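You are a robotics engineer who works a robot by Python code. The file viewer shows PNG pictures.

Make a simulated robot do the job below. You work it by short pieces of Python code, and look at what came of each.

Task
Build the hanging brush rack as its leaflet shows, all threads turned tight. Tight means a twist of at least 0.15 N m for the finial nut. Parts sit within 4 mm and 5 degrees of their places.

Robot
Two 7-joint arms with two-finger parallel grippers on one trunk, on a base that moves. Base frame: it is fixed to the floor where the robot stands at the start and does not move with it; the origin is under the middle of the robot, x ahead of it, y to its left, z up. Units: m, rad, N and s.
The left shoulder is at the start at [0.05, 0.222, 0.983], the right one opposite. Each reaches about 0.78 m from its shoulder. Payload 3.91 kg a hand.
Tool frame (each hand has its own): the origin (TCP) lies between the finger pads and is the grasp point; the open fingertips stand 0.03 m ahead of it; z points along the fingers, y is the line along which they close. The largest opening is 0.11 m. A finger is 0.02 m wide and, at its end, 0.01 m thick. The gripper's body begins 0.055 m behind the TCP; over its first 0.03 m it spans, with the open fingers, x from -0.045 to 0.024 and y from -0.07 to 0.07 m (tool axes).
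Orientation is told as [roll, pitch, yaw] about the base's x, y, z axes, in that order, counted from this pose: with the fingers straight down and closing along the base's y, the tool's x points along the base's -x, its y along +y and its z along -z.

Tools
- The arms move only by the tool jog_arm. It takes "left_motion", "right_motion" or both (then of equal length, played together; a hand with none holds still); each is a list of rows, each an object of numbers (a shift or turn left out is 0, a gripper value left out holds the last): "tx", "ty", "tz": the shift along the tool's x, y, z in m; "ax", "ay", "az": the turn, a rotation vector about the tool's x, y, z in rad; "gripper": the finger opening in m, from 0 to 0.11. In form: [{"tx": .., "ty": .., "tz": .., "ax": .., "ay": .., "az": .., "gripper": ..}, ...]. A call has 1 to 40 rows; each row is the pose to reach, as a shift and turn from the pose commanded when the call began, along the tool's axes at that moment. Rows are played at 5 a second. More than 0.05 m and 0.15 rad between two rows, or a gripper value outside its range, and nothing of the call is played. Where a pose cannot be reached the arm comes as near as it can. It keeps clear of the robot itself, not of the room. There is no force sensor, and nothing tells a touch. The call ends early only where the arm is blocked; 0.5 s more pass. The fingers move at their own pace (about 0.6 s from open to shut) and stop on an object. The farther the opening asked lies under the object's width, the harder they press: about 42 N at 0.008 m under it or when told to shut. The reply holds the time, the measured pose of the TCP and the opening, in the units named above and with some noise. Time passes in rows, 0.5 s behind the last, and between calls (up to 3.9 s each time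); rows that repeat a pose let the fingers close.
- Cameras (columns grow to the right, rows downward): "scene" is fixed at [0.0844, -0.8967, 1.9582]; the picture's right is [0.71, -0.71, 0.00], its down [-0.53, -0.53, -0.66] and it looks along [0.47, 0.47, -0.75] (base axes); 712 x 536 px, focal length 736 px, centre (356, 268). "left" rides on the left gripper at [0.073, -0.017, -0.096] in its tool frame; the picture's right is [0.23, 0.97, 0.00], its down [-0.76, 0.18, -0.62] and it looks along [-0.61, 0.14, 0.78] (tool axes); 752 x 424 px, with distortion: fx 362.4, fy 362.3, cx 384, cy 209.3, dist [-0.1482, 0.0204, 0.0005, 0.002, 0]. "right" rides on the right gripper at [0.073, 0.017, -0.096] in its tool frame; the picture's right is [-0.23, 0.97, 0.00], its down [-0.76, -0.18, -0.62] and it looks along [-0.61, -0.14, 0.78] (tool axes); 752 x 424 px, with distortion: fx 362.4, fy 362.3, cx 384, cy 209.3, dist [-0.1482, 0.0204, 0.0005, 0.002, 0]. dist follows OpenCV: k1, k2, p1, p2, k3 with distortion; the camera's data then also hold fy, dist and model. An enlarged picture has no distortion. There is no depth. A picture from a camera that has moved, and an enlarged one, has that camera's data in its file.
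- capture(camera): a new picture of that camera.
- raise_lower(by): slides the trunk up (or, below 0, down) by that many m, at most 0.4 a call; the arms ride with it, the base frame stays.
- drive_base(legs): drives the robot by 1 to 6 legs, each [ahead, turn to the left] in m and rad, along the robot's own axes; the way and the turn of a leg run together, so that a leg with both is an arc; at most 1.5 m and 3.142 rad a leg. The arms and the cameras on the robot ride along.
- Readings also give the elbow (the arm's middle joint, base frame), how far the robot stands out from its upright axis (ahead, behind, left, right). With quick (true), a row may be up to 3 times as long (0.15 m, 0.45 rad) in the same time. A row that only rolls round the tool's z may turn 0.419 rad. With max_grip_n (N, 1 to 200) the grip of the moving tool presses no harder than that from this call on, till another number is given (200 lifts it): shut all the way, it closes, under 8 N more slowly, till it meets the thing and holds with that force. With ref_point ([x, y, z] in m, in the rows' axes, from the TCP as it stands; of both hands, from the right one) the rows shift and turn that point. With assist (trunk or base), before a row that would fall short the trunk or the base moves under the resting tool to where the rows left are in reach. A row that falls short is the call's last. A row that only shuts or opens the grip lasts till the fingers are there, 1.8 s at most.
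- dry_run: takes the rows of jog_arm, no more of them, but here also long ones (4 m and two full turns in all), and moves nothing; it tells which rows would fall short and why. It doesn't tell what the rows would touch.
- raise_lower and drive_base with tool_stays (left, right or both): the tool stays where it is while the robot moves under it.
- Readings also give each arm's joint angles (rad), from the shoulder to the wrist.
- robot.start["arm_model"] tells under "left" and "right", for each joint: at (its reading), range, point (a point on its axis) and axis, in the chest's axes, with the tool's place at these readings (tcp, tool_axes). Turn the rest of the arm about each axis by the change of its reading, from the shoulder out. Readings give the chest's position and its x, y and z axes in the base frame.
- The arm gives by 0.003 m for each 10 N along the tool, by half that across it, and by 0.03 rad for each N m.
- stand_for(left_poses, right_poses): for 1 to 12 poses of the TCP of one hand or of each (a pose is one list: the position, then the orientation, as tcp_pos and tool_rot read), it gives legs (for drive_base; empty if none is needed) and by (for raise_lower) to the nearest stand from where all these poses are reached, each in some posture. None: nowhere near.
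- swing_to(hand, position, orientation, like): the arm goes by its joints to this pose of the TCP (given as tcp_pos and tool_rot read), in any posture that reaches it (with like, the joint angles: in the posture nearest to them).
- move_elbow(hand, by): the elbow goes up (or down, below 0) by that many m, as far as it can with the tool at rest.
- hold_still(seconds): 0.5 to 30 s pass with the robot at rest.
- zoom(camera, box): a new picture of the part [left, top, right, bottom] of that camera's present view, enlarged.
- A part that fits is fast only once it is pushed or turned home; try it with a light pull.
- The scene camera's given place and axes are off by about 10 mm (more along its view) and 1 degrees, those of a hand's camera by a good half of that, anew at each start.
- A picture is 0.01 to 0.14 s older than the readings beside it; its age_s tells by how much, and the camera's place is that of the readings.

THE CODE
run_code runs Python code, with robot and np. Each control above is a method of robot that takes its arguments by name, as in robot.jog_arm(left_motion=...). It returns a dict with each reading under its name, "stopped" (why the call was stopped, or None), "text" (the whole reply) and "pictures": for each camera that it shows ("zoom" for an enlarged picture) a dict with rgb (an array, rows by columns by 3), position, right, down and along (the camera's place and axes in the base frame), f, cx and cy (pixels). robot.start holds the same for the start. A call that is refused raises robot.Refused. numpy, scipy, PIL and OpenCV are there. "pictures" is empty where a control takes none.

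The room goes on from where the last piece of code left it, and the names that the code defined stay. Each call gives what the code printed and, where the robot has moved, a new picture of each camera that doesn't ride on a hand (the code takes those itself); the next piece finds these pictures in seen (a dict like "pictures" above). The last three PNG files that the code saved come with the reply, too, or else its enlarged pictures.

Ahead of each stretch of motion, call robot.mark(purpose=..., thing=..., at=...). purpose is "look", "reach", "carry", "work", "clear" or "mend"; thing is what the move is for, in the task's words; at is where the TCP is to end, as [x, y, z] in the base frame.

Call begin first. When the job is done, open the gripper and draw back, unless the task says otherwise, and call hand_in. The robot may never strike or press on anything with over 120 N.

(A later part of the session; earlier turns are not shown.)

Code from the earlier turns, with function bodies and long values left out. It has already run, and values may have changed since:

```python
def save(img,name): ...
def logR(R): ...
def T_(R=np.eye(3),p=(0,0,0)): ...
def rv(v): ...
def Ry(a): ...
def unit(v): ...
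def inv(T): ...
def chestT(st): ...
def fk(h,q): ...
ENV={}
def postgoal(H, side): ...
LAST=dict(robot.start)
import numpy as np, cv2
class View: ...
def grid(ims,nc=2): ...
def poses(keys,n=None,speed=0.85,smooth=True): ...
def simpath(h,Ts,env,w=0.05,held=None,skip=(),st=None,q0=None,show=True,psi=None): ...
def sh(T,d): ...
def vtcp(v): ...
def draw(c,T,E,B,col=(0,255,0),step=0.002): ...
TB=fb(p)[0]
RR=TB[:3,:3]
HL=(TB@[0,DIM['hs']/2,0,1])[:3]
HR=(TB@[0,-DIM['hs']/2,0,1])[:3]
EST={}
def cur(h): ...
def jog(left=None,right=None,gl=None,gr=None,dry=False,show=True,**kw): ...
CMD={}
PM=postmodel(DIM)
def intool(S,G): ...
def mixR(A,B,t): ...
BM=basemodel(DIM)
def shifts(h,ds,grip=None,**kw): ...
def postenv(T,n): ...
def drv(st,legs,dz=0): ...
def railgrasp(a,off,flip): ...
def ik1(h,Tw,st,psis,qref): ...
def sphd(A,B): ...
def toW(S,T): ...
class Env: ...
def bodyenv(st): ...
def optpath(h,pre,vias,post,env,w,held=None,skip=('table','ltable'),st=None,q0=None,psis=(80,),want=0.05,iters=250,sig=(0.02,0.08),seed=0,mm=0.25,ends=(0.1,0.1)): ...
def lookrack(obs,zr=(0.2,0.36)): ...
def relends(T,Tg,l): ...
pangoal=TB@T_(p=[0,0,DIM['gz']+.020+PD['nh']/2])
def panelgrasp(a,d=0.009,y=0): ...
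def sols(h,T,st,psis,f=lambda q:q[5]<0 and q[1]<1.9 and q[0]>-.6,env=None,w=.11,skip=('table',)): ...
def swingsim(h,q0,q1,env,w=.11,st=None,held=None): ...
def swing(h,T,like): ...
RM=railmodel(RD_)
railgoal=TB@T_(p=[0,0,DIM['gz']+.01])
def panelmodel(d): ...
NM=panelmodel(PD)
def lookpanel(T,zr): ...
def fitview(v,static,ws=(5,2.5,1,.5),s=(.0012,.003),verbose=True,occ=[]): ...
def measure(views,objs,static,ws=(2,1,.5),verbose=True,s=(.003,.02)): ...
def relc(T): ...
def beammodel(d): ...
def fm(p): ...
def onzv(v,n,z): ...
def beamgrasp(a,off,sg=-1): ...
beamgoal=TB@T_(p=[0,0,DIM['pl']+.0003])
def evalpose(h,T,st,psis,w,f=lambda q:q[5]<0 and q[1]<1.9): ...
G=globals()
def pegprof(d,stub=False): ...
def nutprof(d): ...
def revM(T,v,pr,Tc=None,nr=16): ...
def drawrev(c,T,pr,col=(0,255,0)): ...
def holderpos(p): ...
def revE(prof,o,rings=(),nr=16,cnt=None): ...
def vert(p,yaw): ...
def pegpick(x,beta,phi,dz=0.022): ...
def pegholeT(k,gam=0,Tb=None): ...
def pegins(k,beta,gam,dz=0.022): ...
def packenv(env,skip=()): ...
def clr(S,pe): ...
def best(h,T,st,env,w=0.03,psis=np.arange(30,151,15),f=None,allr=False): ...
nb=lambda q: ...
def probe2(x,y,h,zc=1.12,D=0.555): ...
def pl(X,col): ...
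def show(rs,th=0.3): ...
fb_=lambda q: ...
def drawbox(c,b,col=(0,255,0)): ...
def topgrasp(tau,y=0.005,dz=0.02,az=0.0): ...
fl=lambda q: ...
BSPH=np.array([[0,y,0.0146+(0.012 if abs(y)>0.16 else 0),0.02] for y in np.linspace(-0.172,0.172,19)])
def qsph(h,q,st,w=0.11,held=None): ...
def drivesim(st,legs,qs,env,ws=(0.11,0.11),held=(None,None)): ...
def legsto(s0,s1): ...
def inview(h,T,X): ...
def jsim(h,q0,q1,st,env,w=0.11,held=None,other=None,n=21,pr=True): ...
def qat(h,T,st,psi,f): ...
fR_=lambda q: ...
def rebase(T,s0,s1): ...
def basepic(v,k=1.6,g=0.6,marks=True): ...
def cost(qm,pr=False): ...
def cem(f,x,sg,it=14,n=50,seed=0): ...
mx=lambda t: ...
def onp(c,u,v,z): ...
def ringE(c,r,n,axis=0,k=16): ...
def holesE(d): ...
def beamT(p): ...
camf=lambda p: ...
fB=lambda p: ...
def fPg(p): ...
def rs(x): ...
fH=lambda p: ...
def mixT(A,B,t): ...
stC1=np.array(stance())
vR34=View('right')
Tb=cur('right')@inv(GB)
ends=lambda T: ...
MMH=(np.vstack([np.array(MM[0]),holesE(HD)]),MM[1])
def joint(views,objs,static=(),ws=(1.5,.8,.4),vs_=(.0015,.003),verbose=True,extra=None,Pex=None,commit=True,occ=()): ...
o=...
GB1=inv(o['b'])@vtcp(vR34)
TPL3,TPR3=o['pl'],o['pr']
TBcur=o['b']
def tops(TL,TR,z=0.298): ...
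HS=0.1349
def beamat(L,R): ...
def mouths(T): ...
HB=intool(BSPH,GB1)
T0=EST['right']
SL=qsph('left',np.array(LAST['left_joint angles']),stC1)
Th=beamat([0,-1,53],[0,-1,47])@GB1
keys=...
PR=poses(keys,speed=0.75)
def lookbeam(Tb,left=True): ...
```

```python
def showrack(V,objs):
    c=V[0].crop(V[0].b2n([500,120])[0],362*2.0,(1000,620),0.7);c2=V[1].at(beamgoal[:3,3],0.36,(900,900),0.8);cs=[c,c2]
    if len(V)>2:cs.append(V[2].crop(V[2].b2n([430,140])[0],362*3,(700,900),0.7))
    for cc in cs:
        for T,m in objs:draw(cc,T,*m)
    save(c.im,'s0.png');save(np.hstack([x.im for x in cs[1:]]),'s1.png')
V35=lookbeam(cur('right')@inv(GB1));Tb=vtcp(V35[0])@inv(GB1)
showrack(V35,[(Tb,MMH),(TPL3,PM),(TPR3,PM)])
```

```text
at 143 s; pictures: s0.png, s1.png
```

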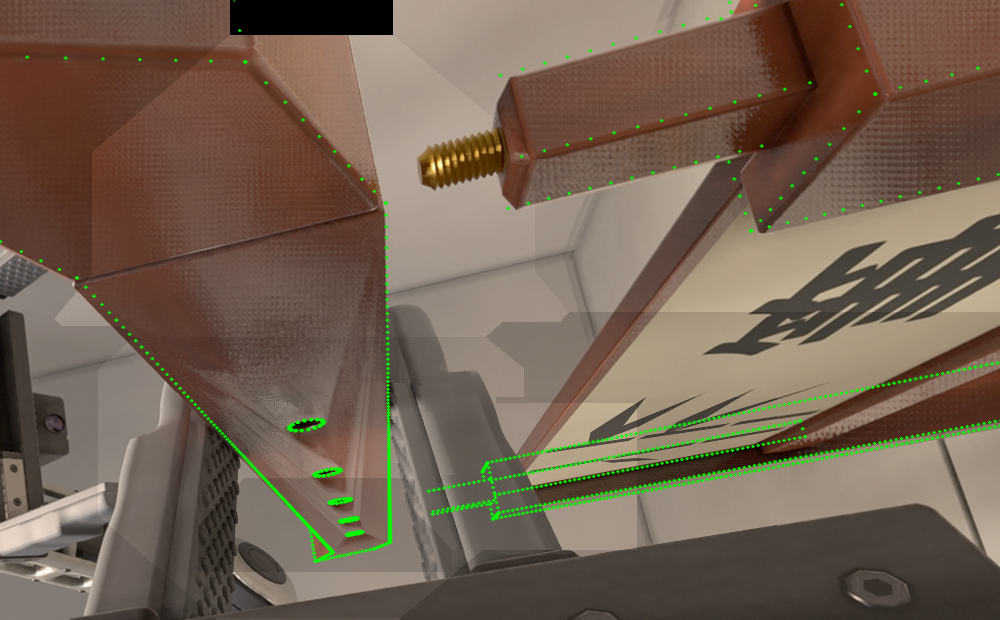

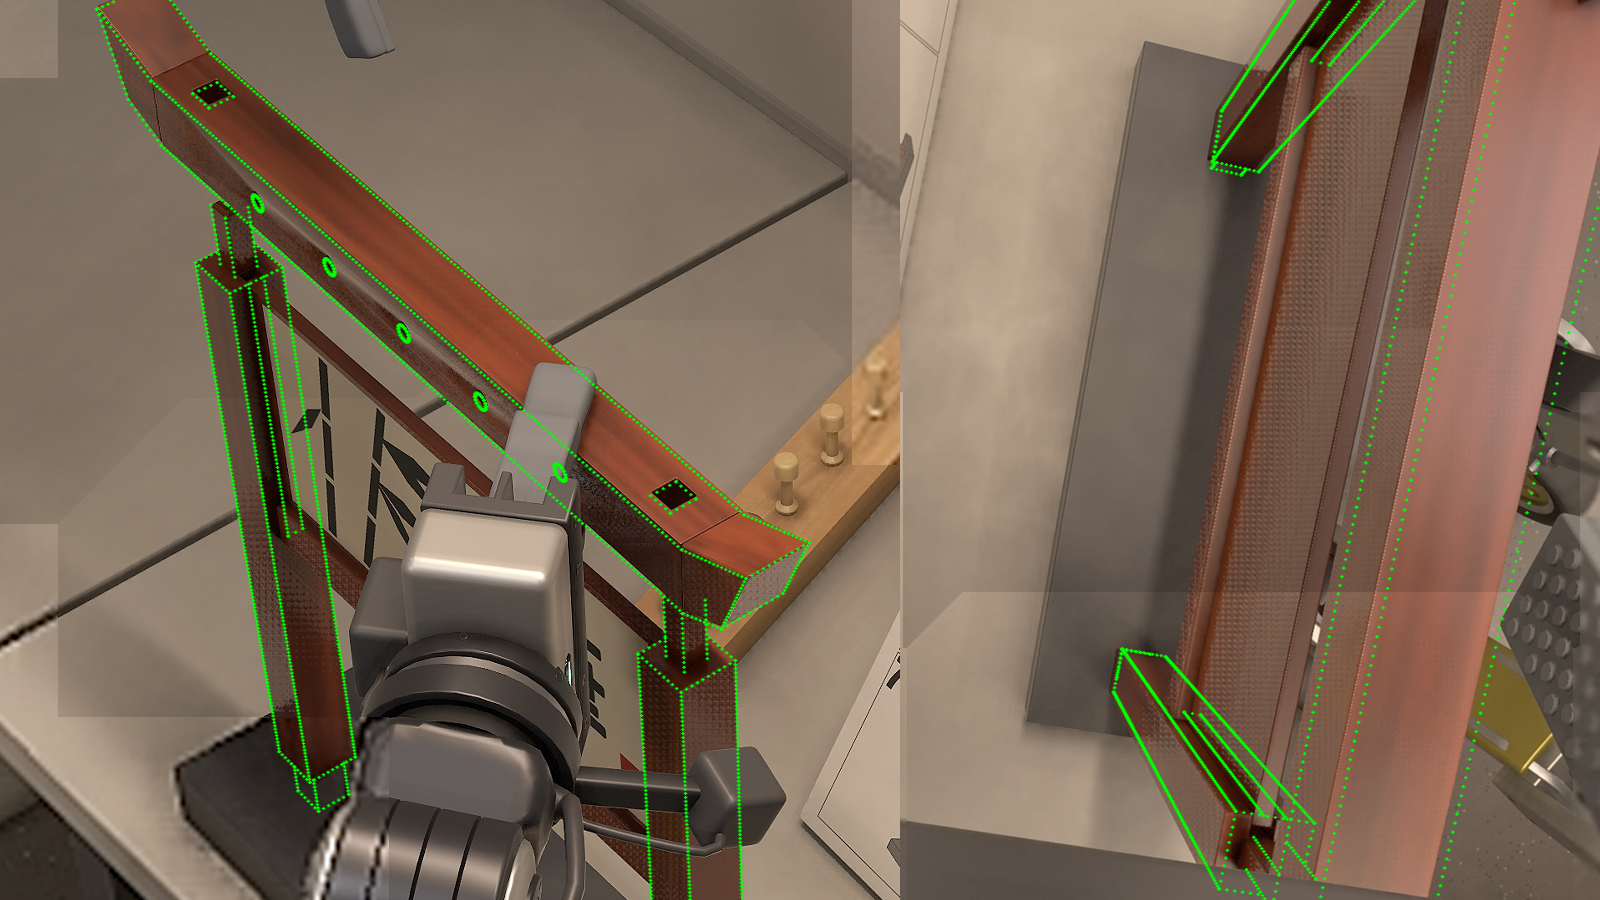

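```python
def fitrack(V,Tb,TL,TR,ws=(2,1,.5),sb=(.002,.008),sp=(.0003,.005)):
    if len(V)>2:fitview(V[2],[(TB,BM),(TL,PM),(TR,PM)],verbose=False)
    o=joint(V,{'b':(Tb,MMH,sb),'pl':(TL,PM,sp),'pr':(TR,PM,sp)},[(TB,BM)],ws=ws,verbose=False)
    print('mouths',mouths(o['b']),'tenon tops',[t-[0,s*HS*1e3,0] for t,s in zip(tops(o['pl'],o['pr']),(1,-1))])
    for nm,T,s in(('L',o['pl'],1),('R',o['pr'],-1)):print(' tenon',nm,'in beam',((inv(o['b'])@T@[0,0,.298,1])[:3]*1e3-[0,s*HS*1e3,0]).round(2))
    if V[0].cam=='right':
        g=inv(o['b'])@vtcp(V[0]);print(' in hand',((inv(GB1)@g)[:3,3]*1e3).round(2),(logR(GB1[:3,:3].T@g[:3,:3])*1e3).round(1))
    return o
o=fitrack(V35,Tb,TPL3,TPR3);print({k:(v*1e3).round(2) for k,v in joint.sd.items()})
showrack(V35,[(o['b'],MMH),(o['pl'],PM),(o['pr'],PM)])
```

```text
view left [ 2.59 -0.56  0.51 -1.54  0.47  0.16]
mouths ([array([-0.51, -0.25, 52.07]), array([-0.59, -0.16, 45.3 ])], 1.1) tenon tops [array([-0.18,  0.87, 28.83]), array([ 0.06, -2.01, 28.71])]
 tenon L in beam [  0.35   0.54 -23.26]
 tenon R in beam [  0.67  -2.26 -16.54]
 in hand [-0.35  0.09  0.34] [-0.9  0.6  0.2]
{'b': array([0.16, 0.25, 0.24, 0.6 , 3.14, 0.46]), 'pl': array([0.15, 0.11, 0.18, 0.62, 0.89, 3.18]), 'pr': array([0.18, 0.15, 0.25, 0.95, 1.29, 3.83]), 'v0': array([0.27, 0.23, 0.32, 0.59, 0.48, 0.57]), 'v2': array([0.4 , 0.57, 0.33, 0.99, 0.69, 0.51])}
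at 143 s; pictures: s0.png, s1.png
```

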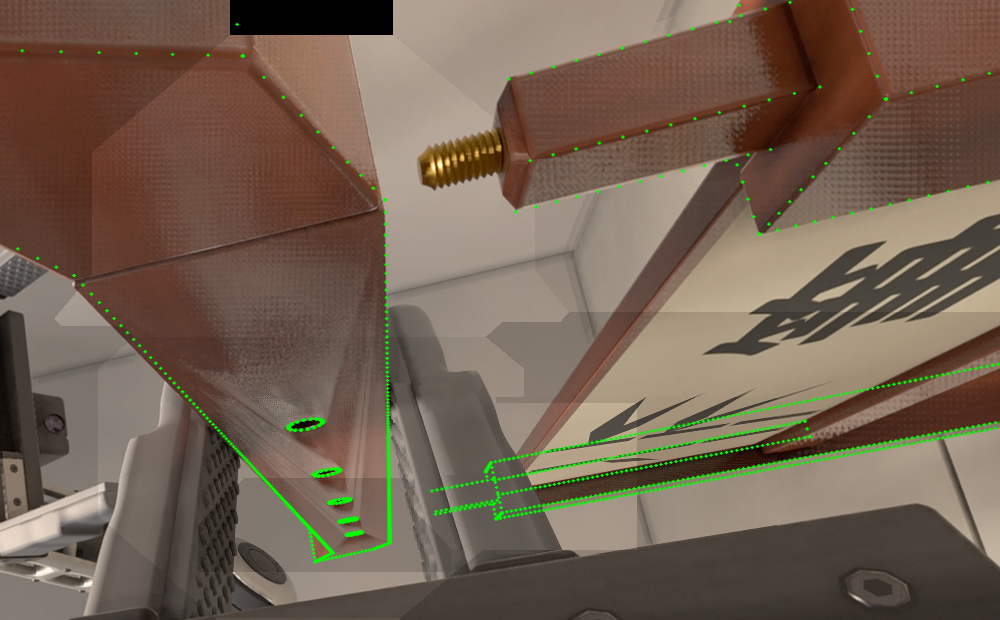

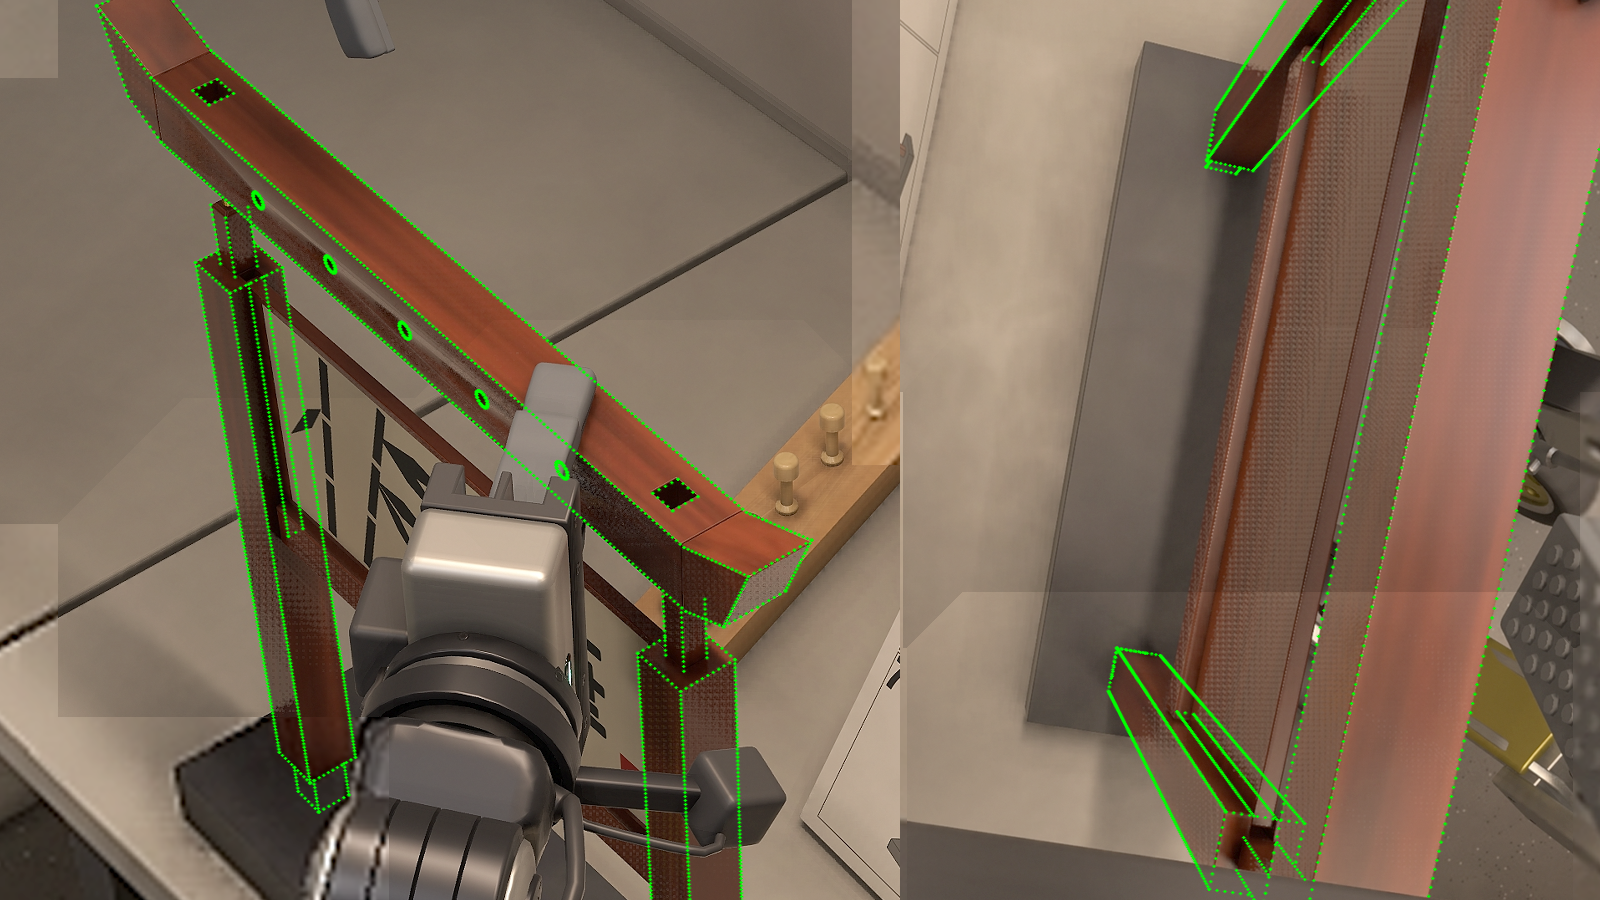

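```python
r=shifts('right',[(0.3,-0.6,-4),(0.5,-0.9,-9),(0.5,-1.2,-13),(0.5,-1.5,-16),(0.5,-1.5,-18),(0.5,-1.5,-20)])
Tg=sh(o['b'],RR@np.array([.5,-1.5,-20])*1e-3)
V36=lookbeam(Tg);o=fitrack(V36,Tg,o['pl'],o['pr'])
showrack(V36,[(o['b'],MMH),(o['pl'],PM),(o['pr'],PM)])
```

```text
t 145.3 stopped None base [0.2906, 0.0025, -0.612] chest [0.2928, 0.0012, 1.1251] out [0.482, 0.293, 0.523, 0.355]
  left [0.7582, -0.0533, 1.2334] [-0.001, 0.497, 1.465] w 0.11 q [2.368, 0.983, -1.686, 1.632, -0.915, 1.6, -0.269] psi 85
  right [0.6528, -0.1917, 1.1049] [-1.58, -0.024, 2.198] w 0.0299 q [0.599, 0.267, -0.527, 2.166, 1.11, -0.876, -1.742] psi 28
   err right [-2.2  0.4 -0.6] [0. 0. 0.]
 view left [ 1.75  0.42  0.77 -0.03  1.96  0.36]
mouths ([array([ 0.25, -2.64, 32.8 ]), array([ 0.02, -2.56, 26.2 ])], 0.7) tenon tops [array([-0.08,  0.45, 28.73]), array([ 0.03, -2.32, 28.62])]
 tenon L in beam [-0.33  2.99 -4.14]
 tenon R in beam [0.   0.3  2.41]
 in hand [-0.01  0.08 -0.21] [-2.3  1.  -0.8]
at 145 s; pictures: scene, s0.png, s1.png
```

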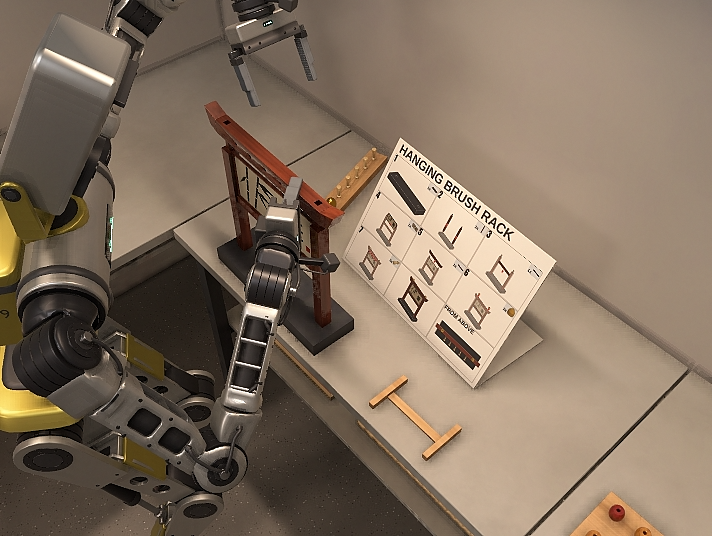

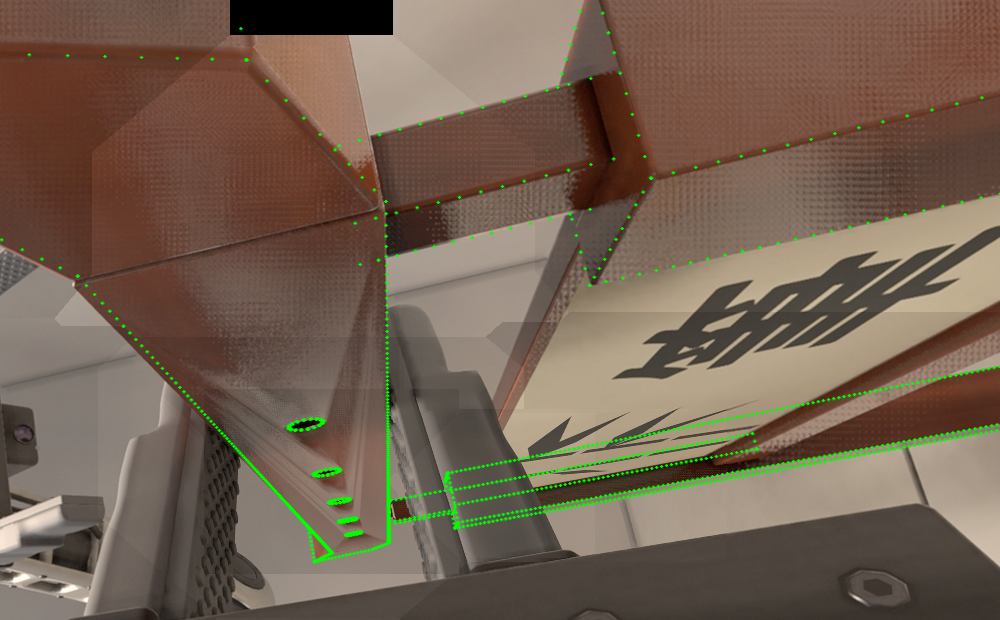

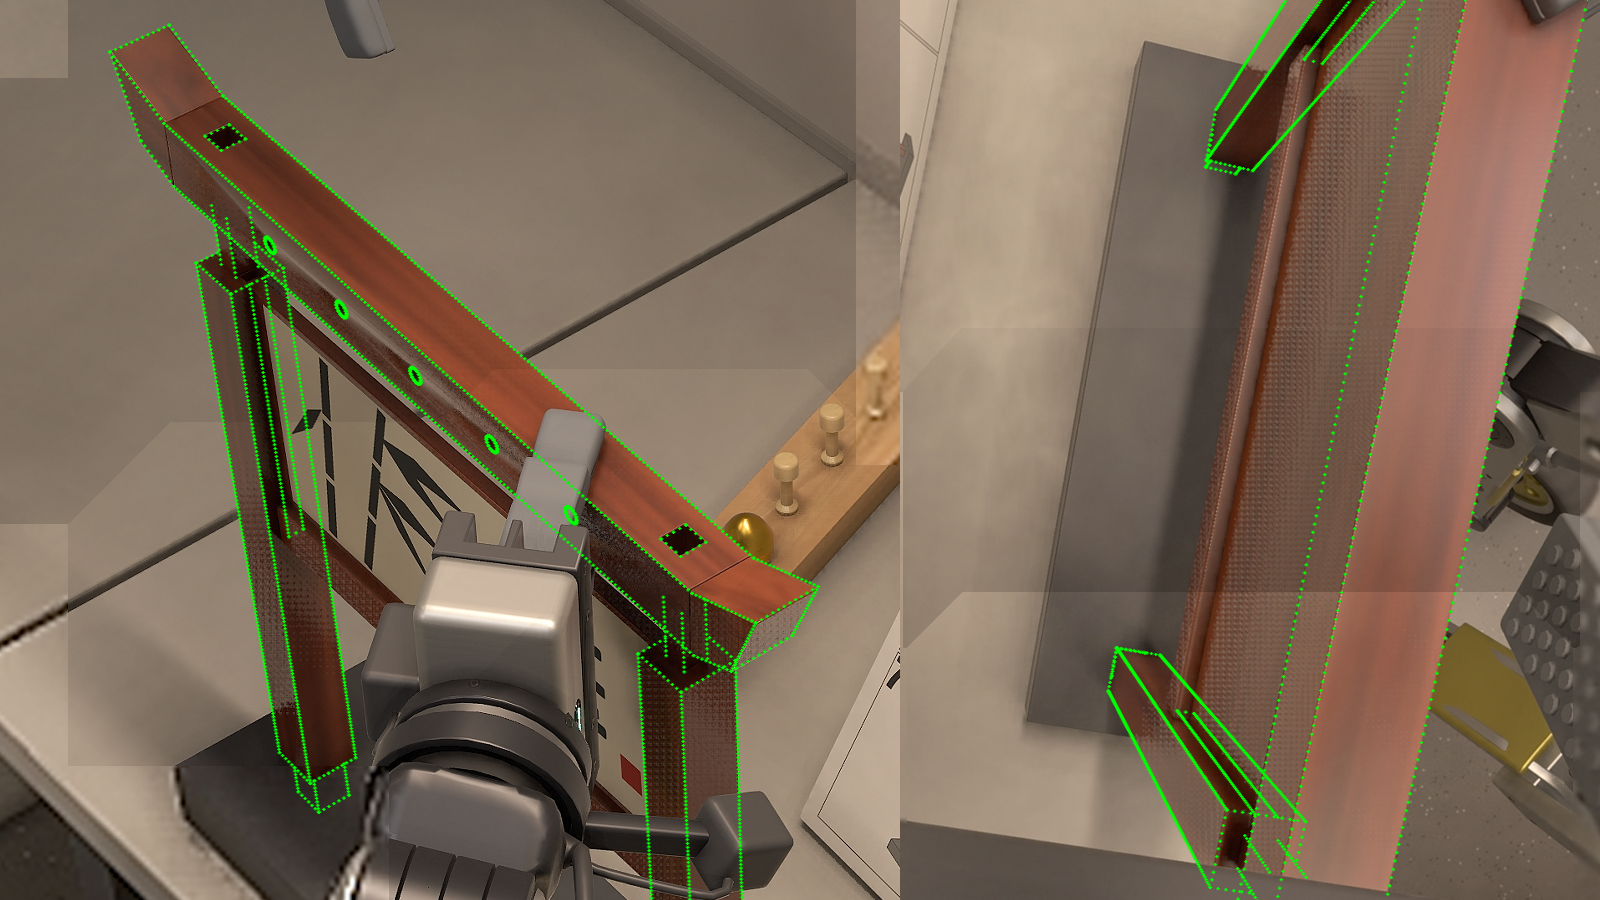

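```python
EST['right']=o['b']@GB1
gs=[beamat([0,-1.2,32.3],[0,-1.2,25.7]),beamat([0,0.5,31.8],[0,0.5,25.2]),beamat([0,0.5,31.5],[0,0.5,25]),beamat([0,0.5,28.5],[0,0.5,23]),beamat([0,0.4,25],[0,0.4,21]),beamat([0,0.3,21],[0,0.3,19]),beamat([0,0.3,17],[0,0.3,16.5])]
r=jog(right=[g@GB1 for g in gs])
V37=lookbeam(gs[-1]);TRn=o['pr']@T_(Ry(0));o=fitrack(V37,gs[-1],o['pl'],postgoal(HR,-1) if False else o['pr'],ws=(3,1.5,.8,.5),sp=(.0003,.008))
showrack(V37,[(o['b'],MMH),(o['pl'],PM),(o['pr'],PM)])
```

```text
t 147.0 stopped None base [0.2906, 0.0025, -0.612] chest [0.2925, 0.0013, 1.1247] out [0.481, 0.293, 0.523, 0.354]
  left [0.7578, -0.0533, 1.2336] [-0.001, 0.497, 1.465] w 0.11 q [2.368, 0.981, -1.686, 1.632, -0.915, 1.6, -0.269] psi 85
  right [0.6533, -0.1909, 1.0979] [-1.6, -0.027, 2.199] w 0.0299 q [0.557, 0.262, -0.532, 2.168, 1.114, -0.845, -1.778] psi 27
   err right [-0.7 -0.1  2.6] [ 37. -12.   1.]
 view left [ 0.99 -2.5   0.23 -4.62  3.45 -0.4 ]
mouths ([array([-0.27, -1.02, 18.5 ]), array([-0.76, -1.01, 16.63])], -5.2) tenon tops [array([-1.62,  3.06, 28.74]), array([-1.14,  0.53, 28.76])]
 tenon L in beam [-1.3   4.15 10.22]
 tenon R in beam [-0.32  1.63 12.13]
 in hand [-0.93 -2.51  0.4 ] [23.5 -1.2 24.8]
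at 147 s; pictures: scene, s0.png, s1.png
```

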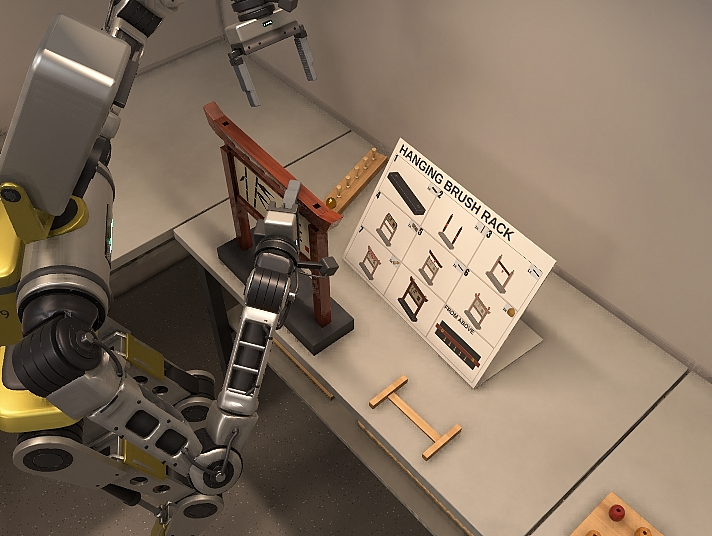

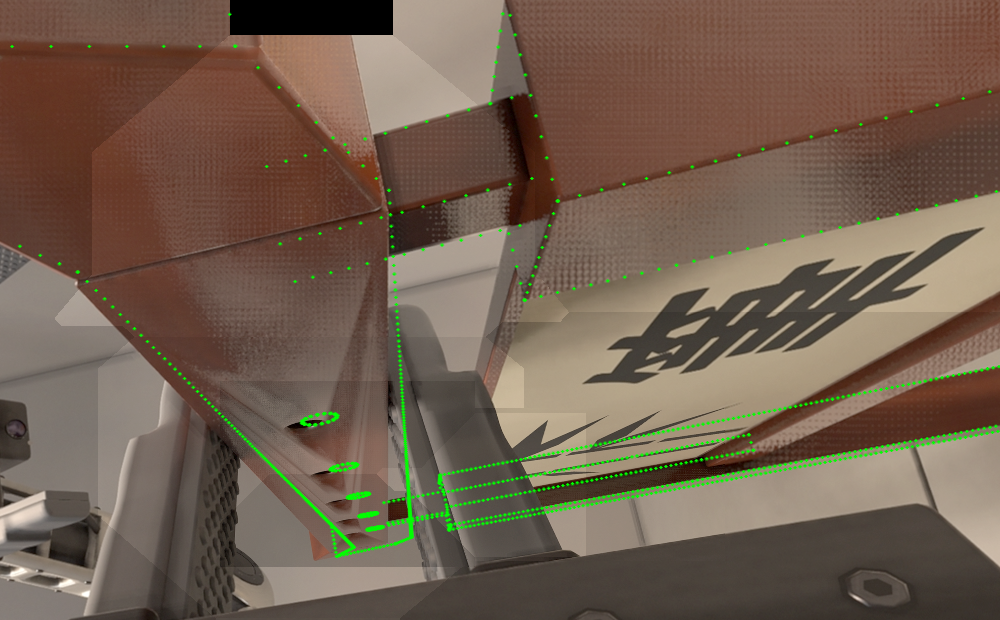

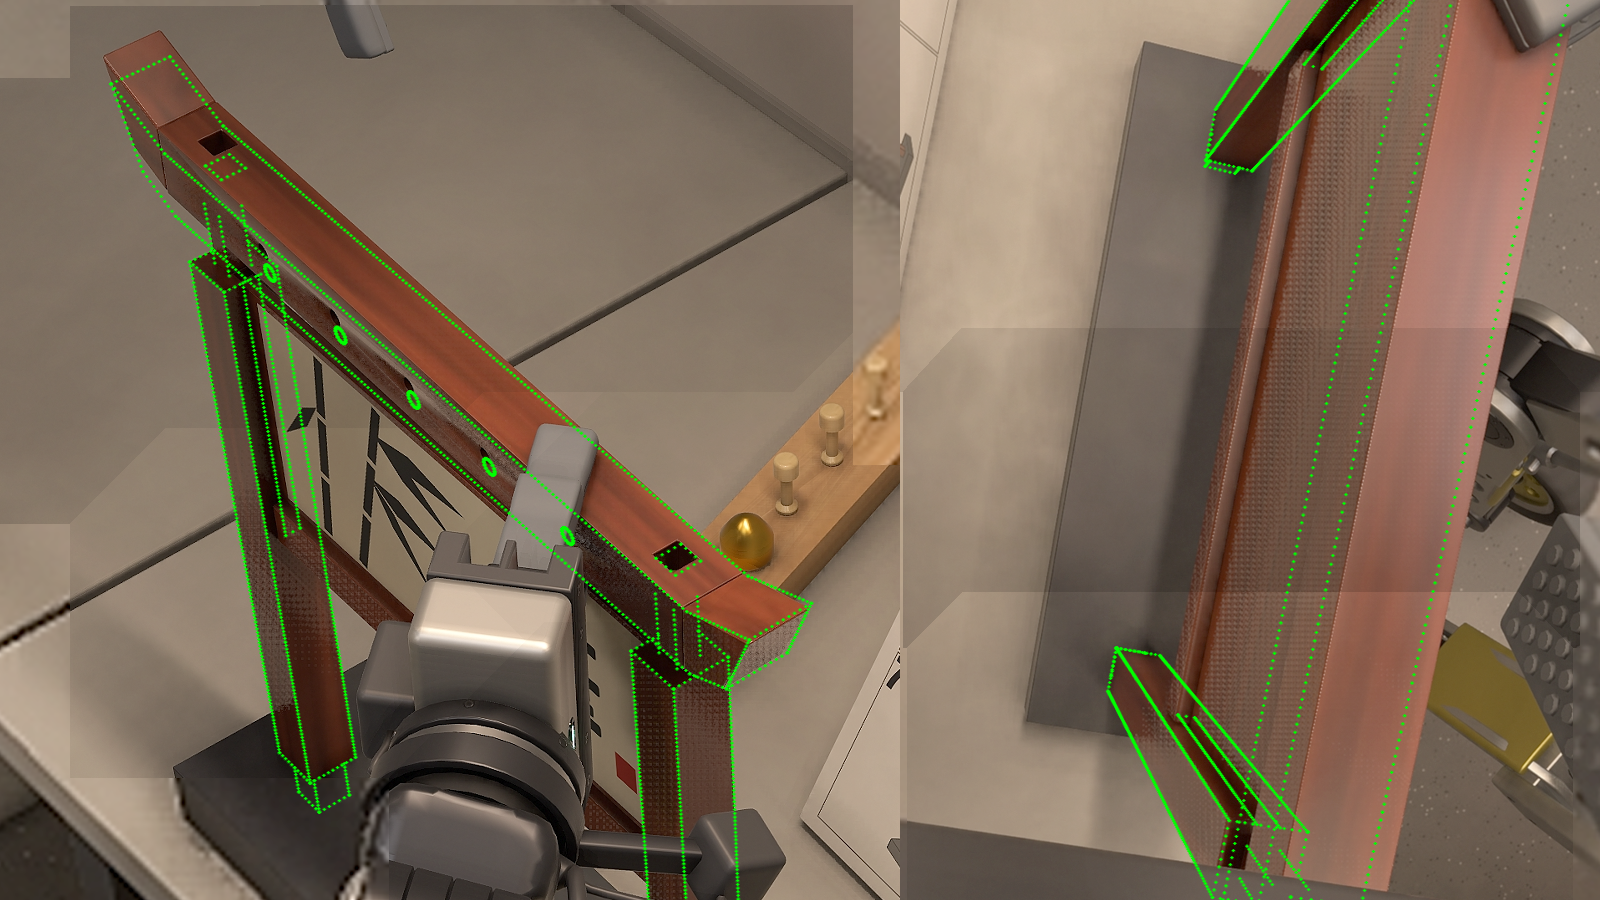

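```python
V37[0].d=np.zeros(6);V37[2].d=np.zeros(6);fitview(V37[0],[(o['pr'],PM),(o['pl'],PM)],ws=(3,1.5,.8))
o=fitrack(V37,vtcp(V37[0])@inv(GB1),o['pl'],o['pr'],ws=(3,1.5,.8,.5),sp=(.0003,.008))
vS=V37[1];vS.around(np.array([[*HL[:2],0.79],[*HL[:2],1.0]]),6).around(np.array([[*HR[:2],0.79],[*HR[:2],1.0]]),6)
cs=[vS.at([*HL[:2],1.075],0.1,(700,700),0.6),vS.at([*HL[:2],0.955],0.1,(700,700),0.6),V37[0].at([*HR[:2],1.065],0.05,(700,700),0.6),V37[2].at([*HL[:2],1.04],0.12,(700,700),0.6)]
save(grid(cs,2),'s0.png')
print(RM[1],NM[1])
```

```text
fit [('right', 63, 64, 0.13), ('right', 105, 144, 0.13)]
 view right [-0.49  0.05 -0.16 -1.54 -1.16 -0.14]
 view left [ 1.98 -0.57  0.75 -1.39  1.62  0.  ]
mouths ([array([-1.51,  0.27, 30.05]), array([-1.02,  0.56, 17.65])], -10.5) tenon tops [array([-1.59,  3.03, 28.79]), array([-1.29,  0.59, 28.88])]
 tenon L in beam [-0.1   2.7  -1.38]
 tenon R in beam [-0.15  0.55 11.22]
 in hand [-0.4   0.17  0.43] [-4.8  0.  -3.1]
[array([[-0.008, -0.122, -0.01 ],
       [ 0.008,  0.122,  0.01 ]]), array([[-0.003, -0.129, -0.005],
       [ 0.003,  0.129,  0.005]])] [array([[-0.003, -0.129, -0.05 ],
       [ 0.003,  0.129,  0.054]])]
at 147 s; pictures: s0.png
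```

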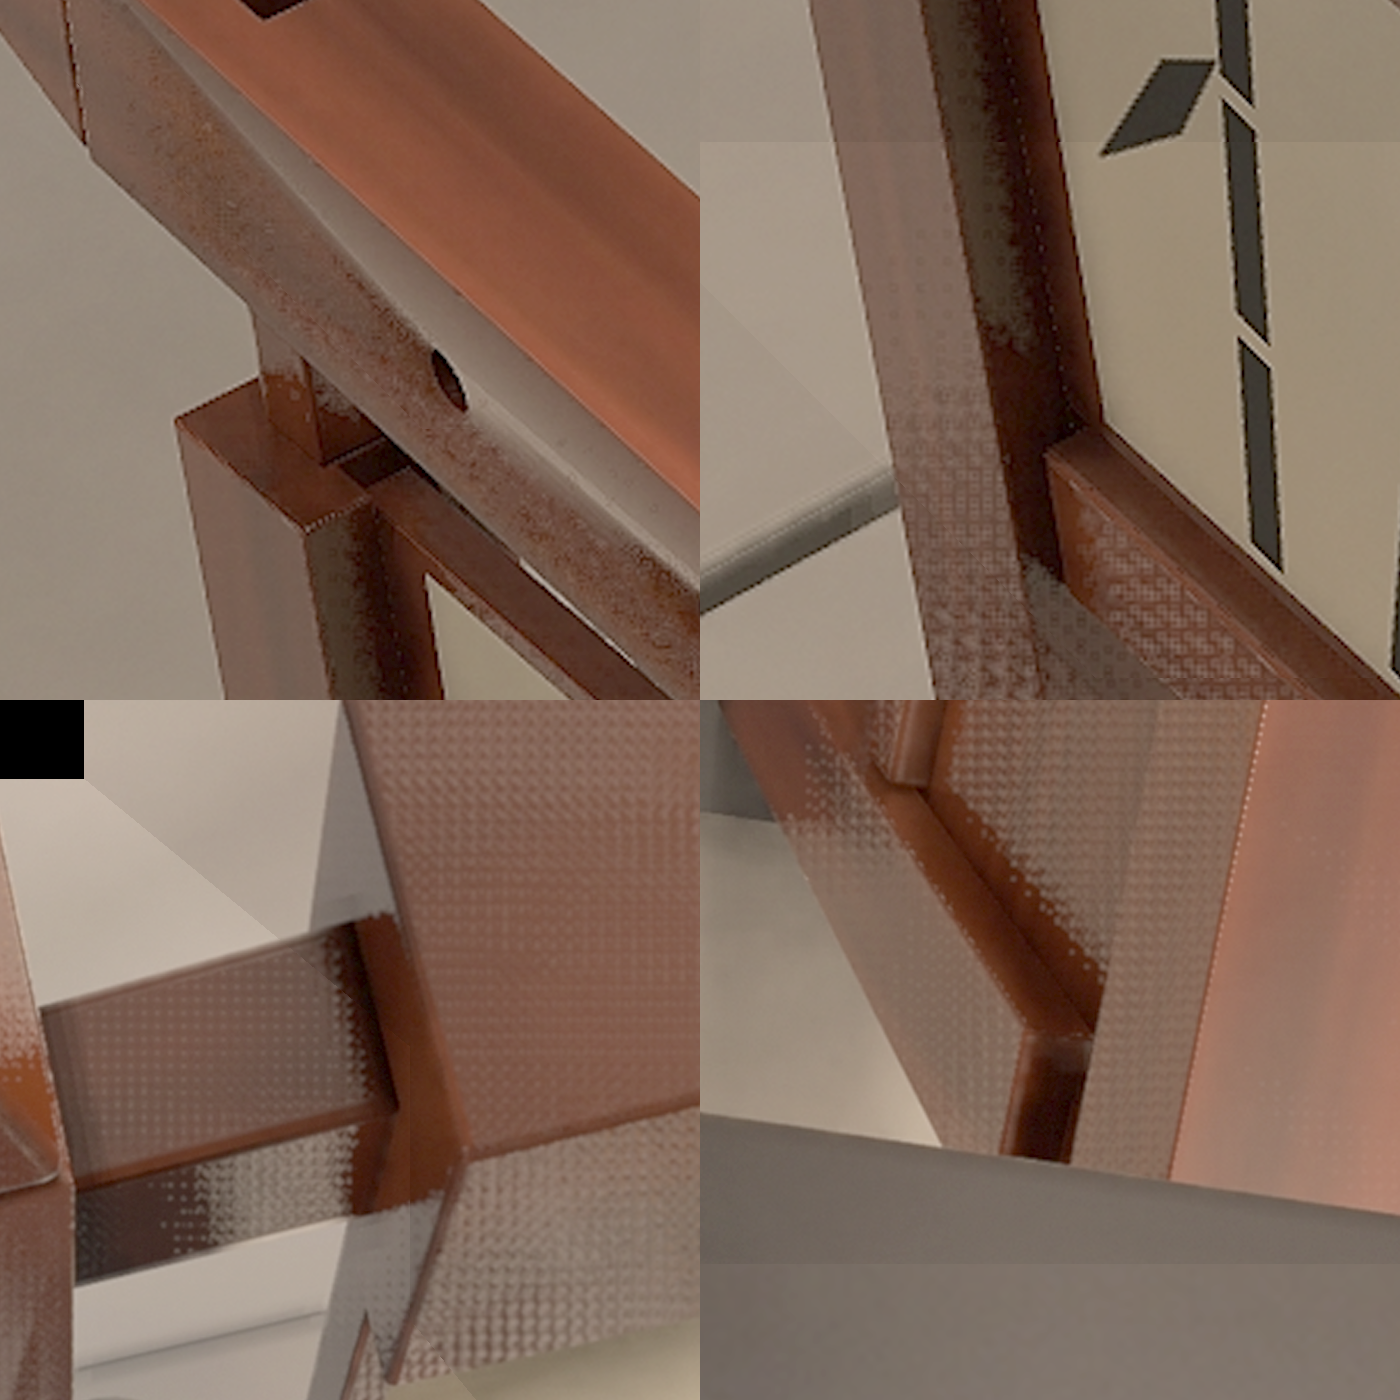

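```python
robot.mark(purpose='mend',thing='top beam',at=(beamat([0,4,25],[0,4,22])@GB1)[:3,3].round(3).tolist())
EST['right']=CMD['right'].copy();print(mouths(CMD['right']@inv(GB1)))
gs=[beamat([0,0.3,23],[0,0.3,20]),beamat([0,0.3,29],[0,0.3,23]),beamat([0.3,1.5,29.5],[0.3,1.5,23.2]),beamat([0.5,3,29.5],[0.5,3,23.2]),beamat([0.5,4.3,29.5],[0.5,4.3,23.2])]
r=jog(right=[g@GB1 for g in gs])
def relook(o,ws=(3,1.5,.8,.5),dy=0,show=True):
    V=lookbeam(cur('right')@inv(GB1));lean=lambda T:T_(p=T[:3,3])@T_(rv(RR@[-dy/298.,0,0])@T[:3,:3])
    TL,TR=lean(o['pl']),lean(o['pr']);fitview(V[0],[(TR,PM)],ws=(3,1.5,.8),verbose=False)
    o2=fitrack(V,vtcp(V[0])@inv(GB1),TL,TR,ws=ws,sp=(.0003,.008))
    if show:showrack(V,[(o2['b'],MMH),(o2['pl'],PM),(o2['pr'],PM)])
    return V,o2
V38,o=relook(o,dy=2.5)
```

```text
([array([-0. ,  0.3, 17. ]), array([ 0. ,  0.3, 16.5])], 0.0)
t 148.1 stopped None base [0.2906, 0.0025, -0.612] chest [0.2928, 0.0011, 1.1245] out [0.482, 0.293, 0.523, 0.351]
  left [0.7581, -0.0534, 1.2334] [0.0, 0.496, 1.466] w 0.11 q [2.368, 0.981, -1.686, 1.63, -0.915, 1.602, -0.269] psi 85
  right [0.655, -0.187, 1.1023] [-1.577, -0.018, 2.2] w 0.0299 q [0.588, 0.253, -0.539, 2.169, 1.087, -0.876, -1.744] psi 28
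   err right [ 0.2  0.1 -0.6] [-5.  3.  2.]
 view right [-0.85  0.79  0.87 -0.6  -0.54 -0.64]
 view left [ 4.04 -0.2   0.75 -0.87 -1.61 -0.47]
mouths ([array([-0.15,  2.44, 30.32]), array([-0.04,  2.54, 23.03])], -1.4) tenon tops [array([-0.2 ,  5.25, 28.91]), array([-0.19,  2.66, 28.99])]
 tenon L in beam [-0.06  2.77 -1.49]
 tenon R in beam [-0.15  0.28  5.95]
 in hand [-0.31  0.1   0.32] [-5.2  0.1 -4.5]
at 148 s; pictures: scene, s0.png, s1.png
```

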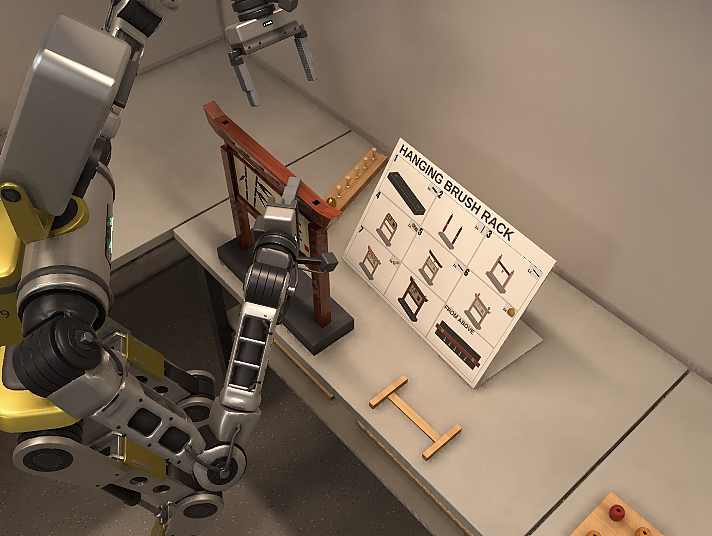

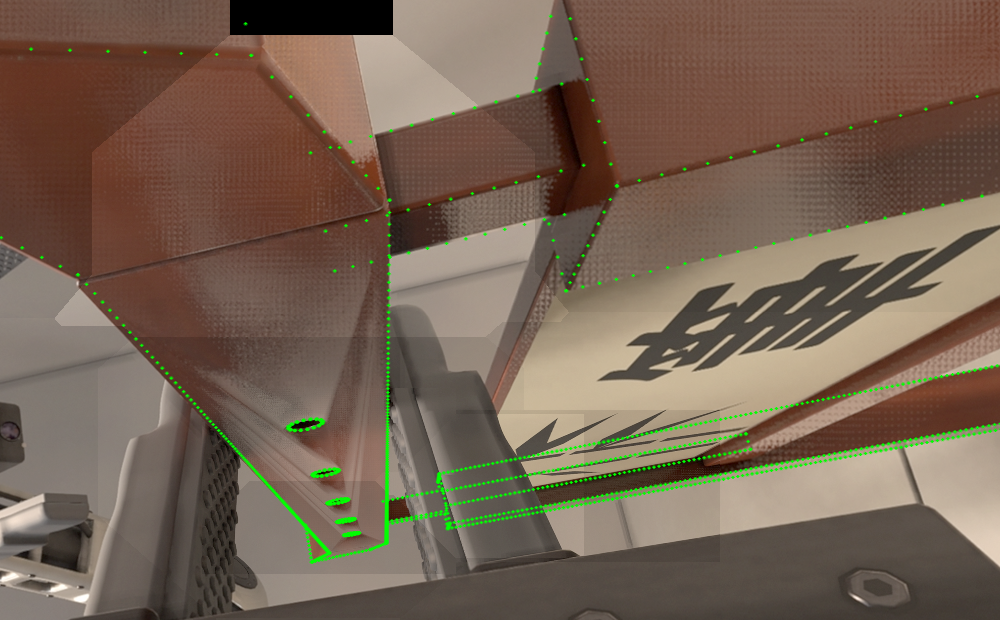

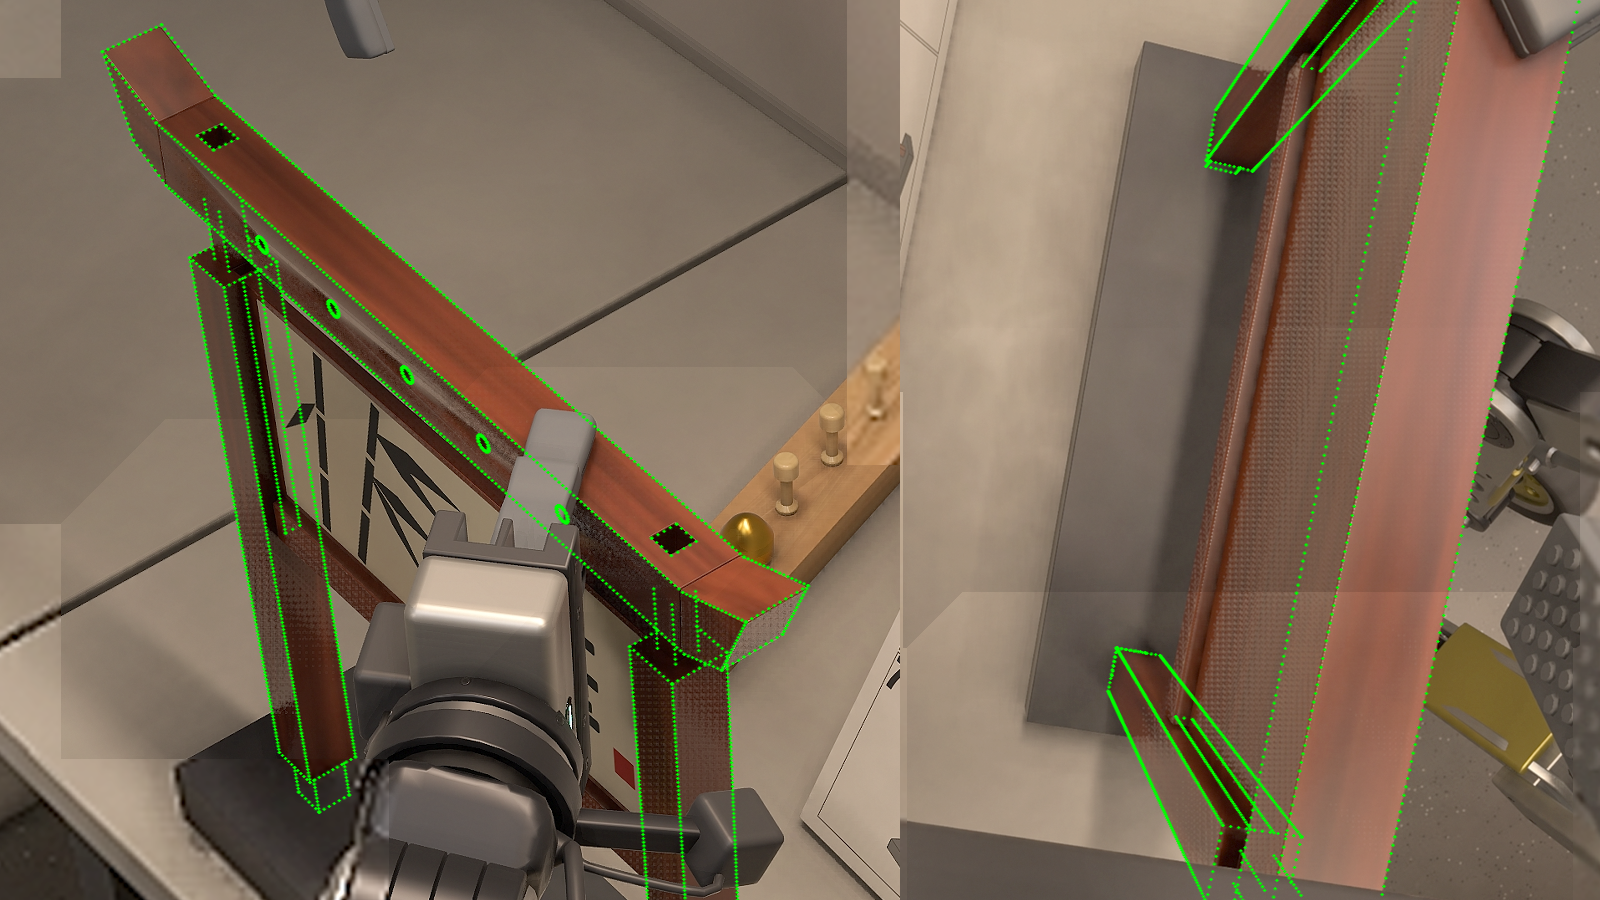

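```python
E=np.array(BM[0]);print(np.round((E[np.abs(E[:,0])<0.02][:,:6])*1e3,2)[:8])
print([k for k in G if k in('DIM','D','DD','DIMS','dims','PD','RDIM')],{k:round(v*1e3,2) for k,v in G.get('DIM',{}).items()})
def fkT(v): r=v.read;C=T_(np.array(r['chest axes']).T,r['chest position']);return chestT(stC1)@fk('right',r['right_joint angles'])[0]
for V in(V35,V36,V37,V38):
    print(mouths(fkT(V[0])@inv(GB1)),mouths(vtcp(V[0])@inv(GB1)),V[0].read['chest position'])
ob=joint([V38[1],V38[2]],{'base':(TB,BM,(.002,.005))},[],commit=False)
```

```text
[[  -8.31  126.57    0.      8.31  126.57    0.  ]
 [   8.31  126.57    0.      8.31  143.2     0.  ]
 [   8.31  143.2     0.     -8.31  143.2     0.  ]
 [  -8.31  143.2     0.     -8.31  126.57    0.  ]
 [  -8.31 -143.2     0.      8.31 -143.2     0.  ]
 [   8.31 -143.2     0.      8.31 -126.57    0.  ]
 [   8.31 -126.57    0.     -8.31 -126.57    0.  ]
 [  -8.31 -126.57    0.     -8.31 -143.2     0.  ]]
['DIM', 'PD', 'D'] {'bl': 339.54, 'bw': 103.62, 'bh': 33.49, 'hs': 269.76, 'hw': 16.63, 'pw': 23.59, 'pl': 269.56, 'tw': 15.84, 'tl': 24.39, 'uw': 10.01, 'ul': 28.0, 'gw': 6.94, 'gz': 139.95}
([array([ 1.22, -0.28, 51.75]), array([ 0.06, -0.21, 45.67])], 4.2) ([array([-0.35,  0.23, 51.88]), array([-0.61,  0.31, 45.22])], 1.9) [0.2928, 0.0012, 1.1251]
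([array([ 1.83, -3.37, 33.09]), array([ 0.58, -3.3 , 27.16])], 3.3) ([array([ 0.3 , -2.81, 32.22]), array([-0.2 , -2.74, 26.18])], 1.9) [0.2928, 0.0012, 1.1251]
([array([-0.29,  0.14, 28.67]), array([-0.52,  0.35, 17.95])], -6.7) ([array([-1.46,  0.84, 28.63]), array([-0.99,  1.06, 17.71])], -9.0) [0.2925, 0.0013, 1.1247]
([array([ 1.63,  2.68, 28.74]), array([ 0.75,  2.73, 23.83])], 2.1) ([array([-0.1 ,  2.82, 28.64]), array([-0.02,  2.88, 23.21])], -0.4) [0.2928, 0.0011, 1.1245]
  scene [19] 
  left [176] [ 0.2 -0.1  0.2  0.2 -0.4  0.1]
  base [ 0.11 -0.11 -0.01  0.02  2.32  0.11] sd [0.59 0.97 0.99 4.03 3.16 2.55]
at 148 s; pictures: none, as the robot has not moved
```

```python
V=V38;V[1].around(np.array([[*HL[:2],0.79],[*HL[:2],1.0]]),6).around(np.array([[*HR[:2],0.79],[*HR[:2],1.0]]),6).around(np.array([[*HL[:2],1.0],[*HR[:2],0.93]]),6)
RRm=RR if np.shape(RR)==(3,3) else RR[:3,:3]
o2=joint(V,{'rail':(sh(railgoal,RRm@[0,.002,0]),RM,(.0015,.005)),'pan':(sh(pangoal,RRm@[0,.002,0]),NM,(.0015,.005))},[(TB,BM),(o['pl'],PM),(o['pr'],PM),(o['b'],MMH)],ws=(2,1,.5),commit=False)
print('rail',(inv(railgoal)@o2['rail'])[:3,3]*1e3,logR((inv(railgoal)@o2['rail'])[:3,:3])*1e3,'panel',(inv(pangoal)@o2['pan'])[:3,3]*1e3,logR((inv(pangoal)@o2['pan'])[:3,:3])*1e3)
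print('posts at rail',tops(o['pl'],o['pr'],0.15),'feet',tops(o['pl'],o['pr'],0.0));print(np.round(RM[1],4)*1e3,np.round(NM[1],4)*1e3)
vl=View('left').around(np.array([[*HL[:2],0.93],[*HL[:2],1.07]]),6).around(np.array([[*HR[:2],0.9],[*HR[:2],1.0]]),6);vl.d=V[2].d
vr=View('right').cover([500,0,752,260],5);vr.d=V[0].d
p_=lambda y,z,x=0:(railgoal@[x,y,z,1])[:3]
cs=[vl.at(p_(.125,0.01),0.06,(700,500),0.6),vl.at(p_(-.12,0.01),0.06,(700,500),0.6),vr.at(p_(.125,0.0),0.08,(700,500),0.6),V[1].at(p_(.125,0.0),0.08,(700,500),0.6)]
save(grid(cs,2),'s0.png')
```

```text
right [56, 55, 17, 81, 57, 346] [ 0.  -0.1  0.2 -0.2  0.3 -0.1]
  scene [21, 96, 76, 118, 105, 406] 
  left [74, 0, 112, 87, 61, 52] [-0. -0. -0. -0.  0. -0.]
  rail [ 0.02  0.57  0.95  0.79 -3.01 -0.59] sd [0.07 0.2  0.28 2.57 3.91 0.81]
  pan [-0.43 -0.04  0.01 -0.32  2.17 -1.02] sd [0.16 0.42 0.3  2.06 1.71 1.29]
rail [0.019 2.573 0.954] [ 0.791 -3.012 -0.59 ] panel [-0.43   1.958  0.006] [-0.319  2.165 -1.015]
posts at rail [array([  -0.21,  137.55, -119.07]), array([  -0.17, -133.57, -119.01])] feet [array([  -0.22,  134.92, -269.04]), array([  -0.16, -134.92, -269.  ])]
[[[  -7.9 -121.9   -9.8]
  [   7.9  121.9    9.8]]

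 [[  -3.  -129.3   -5. ]
  [   3.   129.3    5. ]]] [[[  -3.2 -129.4  -50.2]
  [   3.2  129.4   54.2]]]
at 148 s; pictures: s0.png
```

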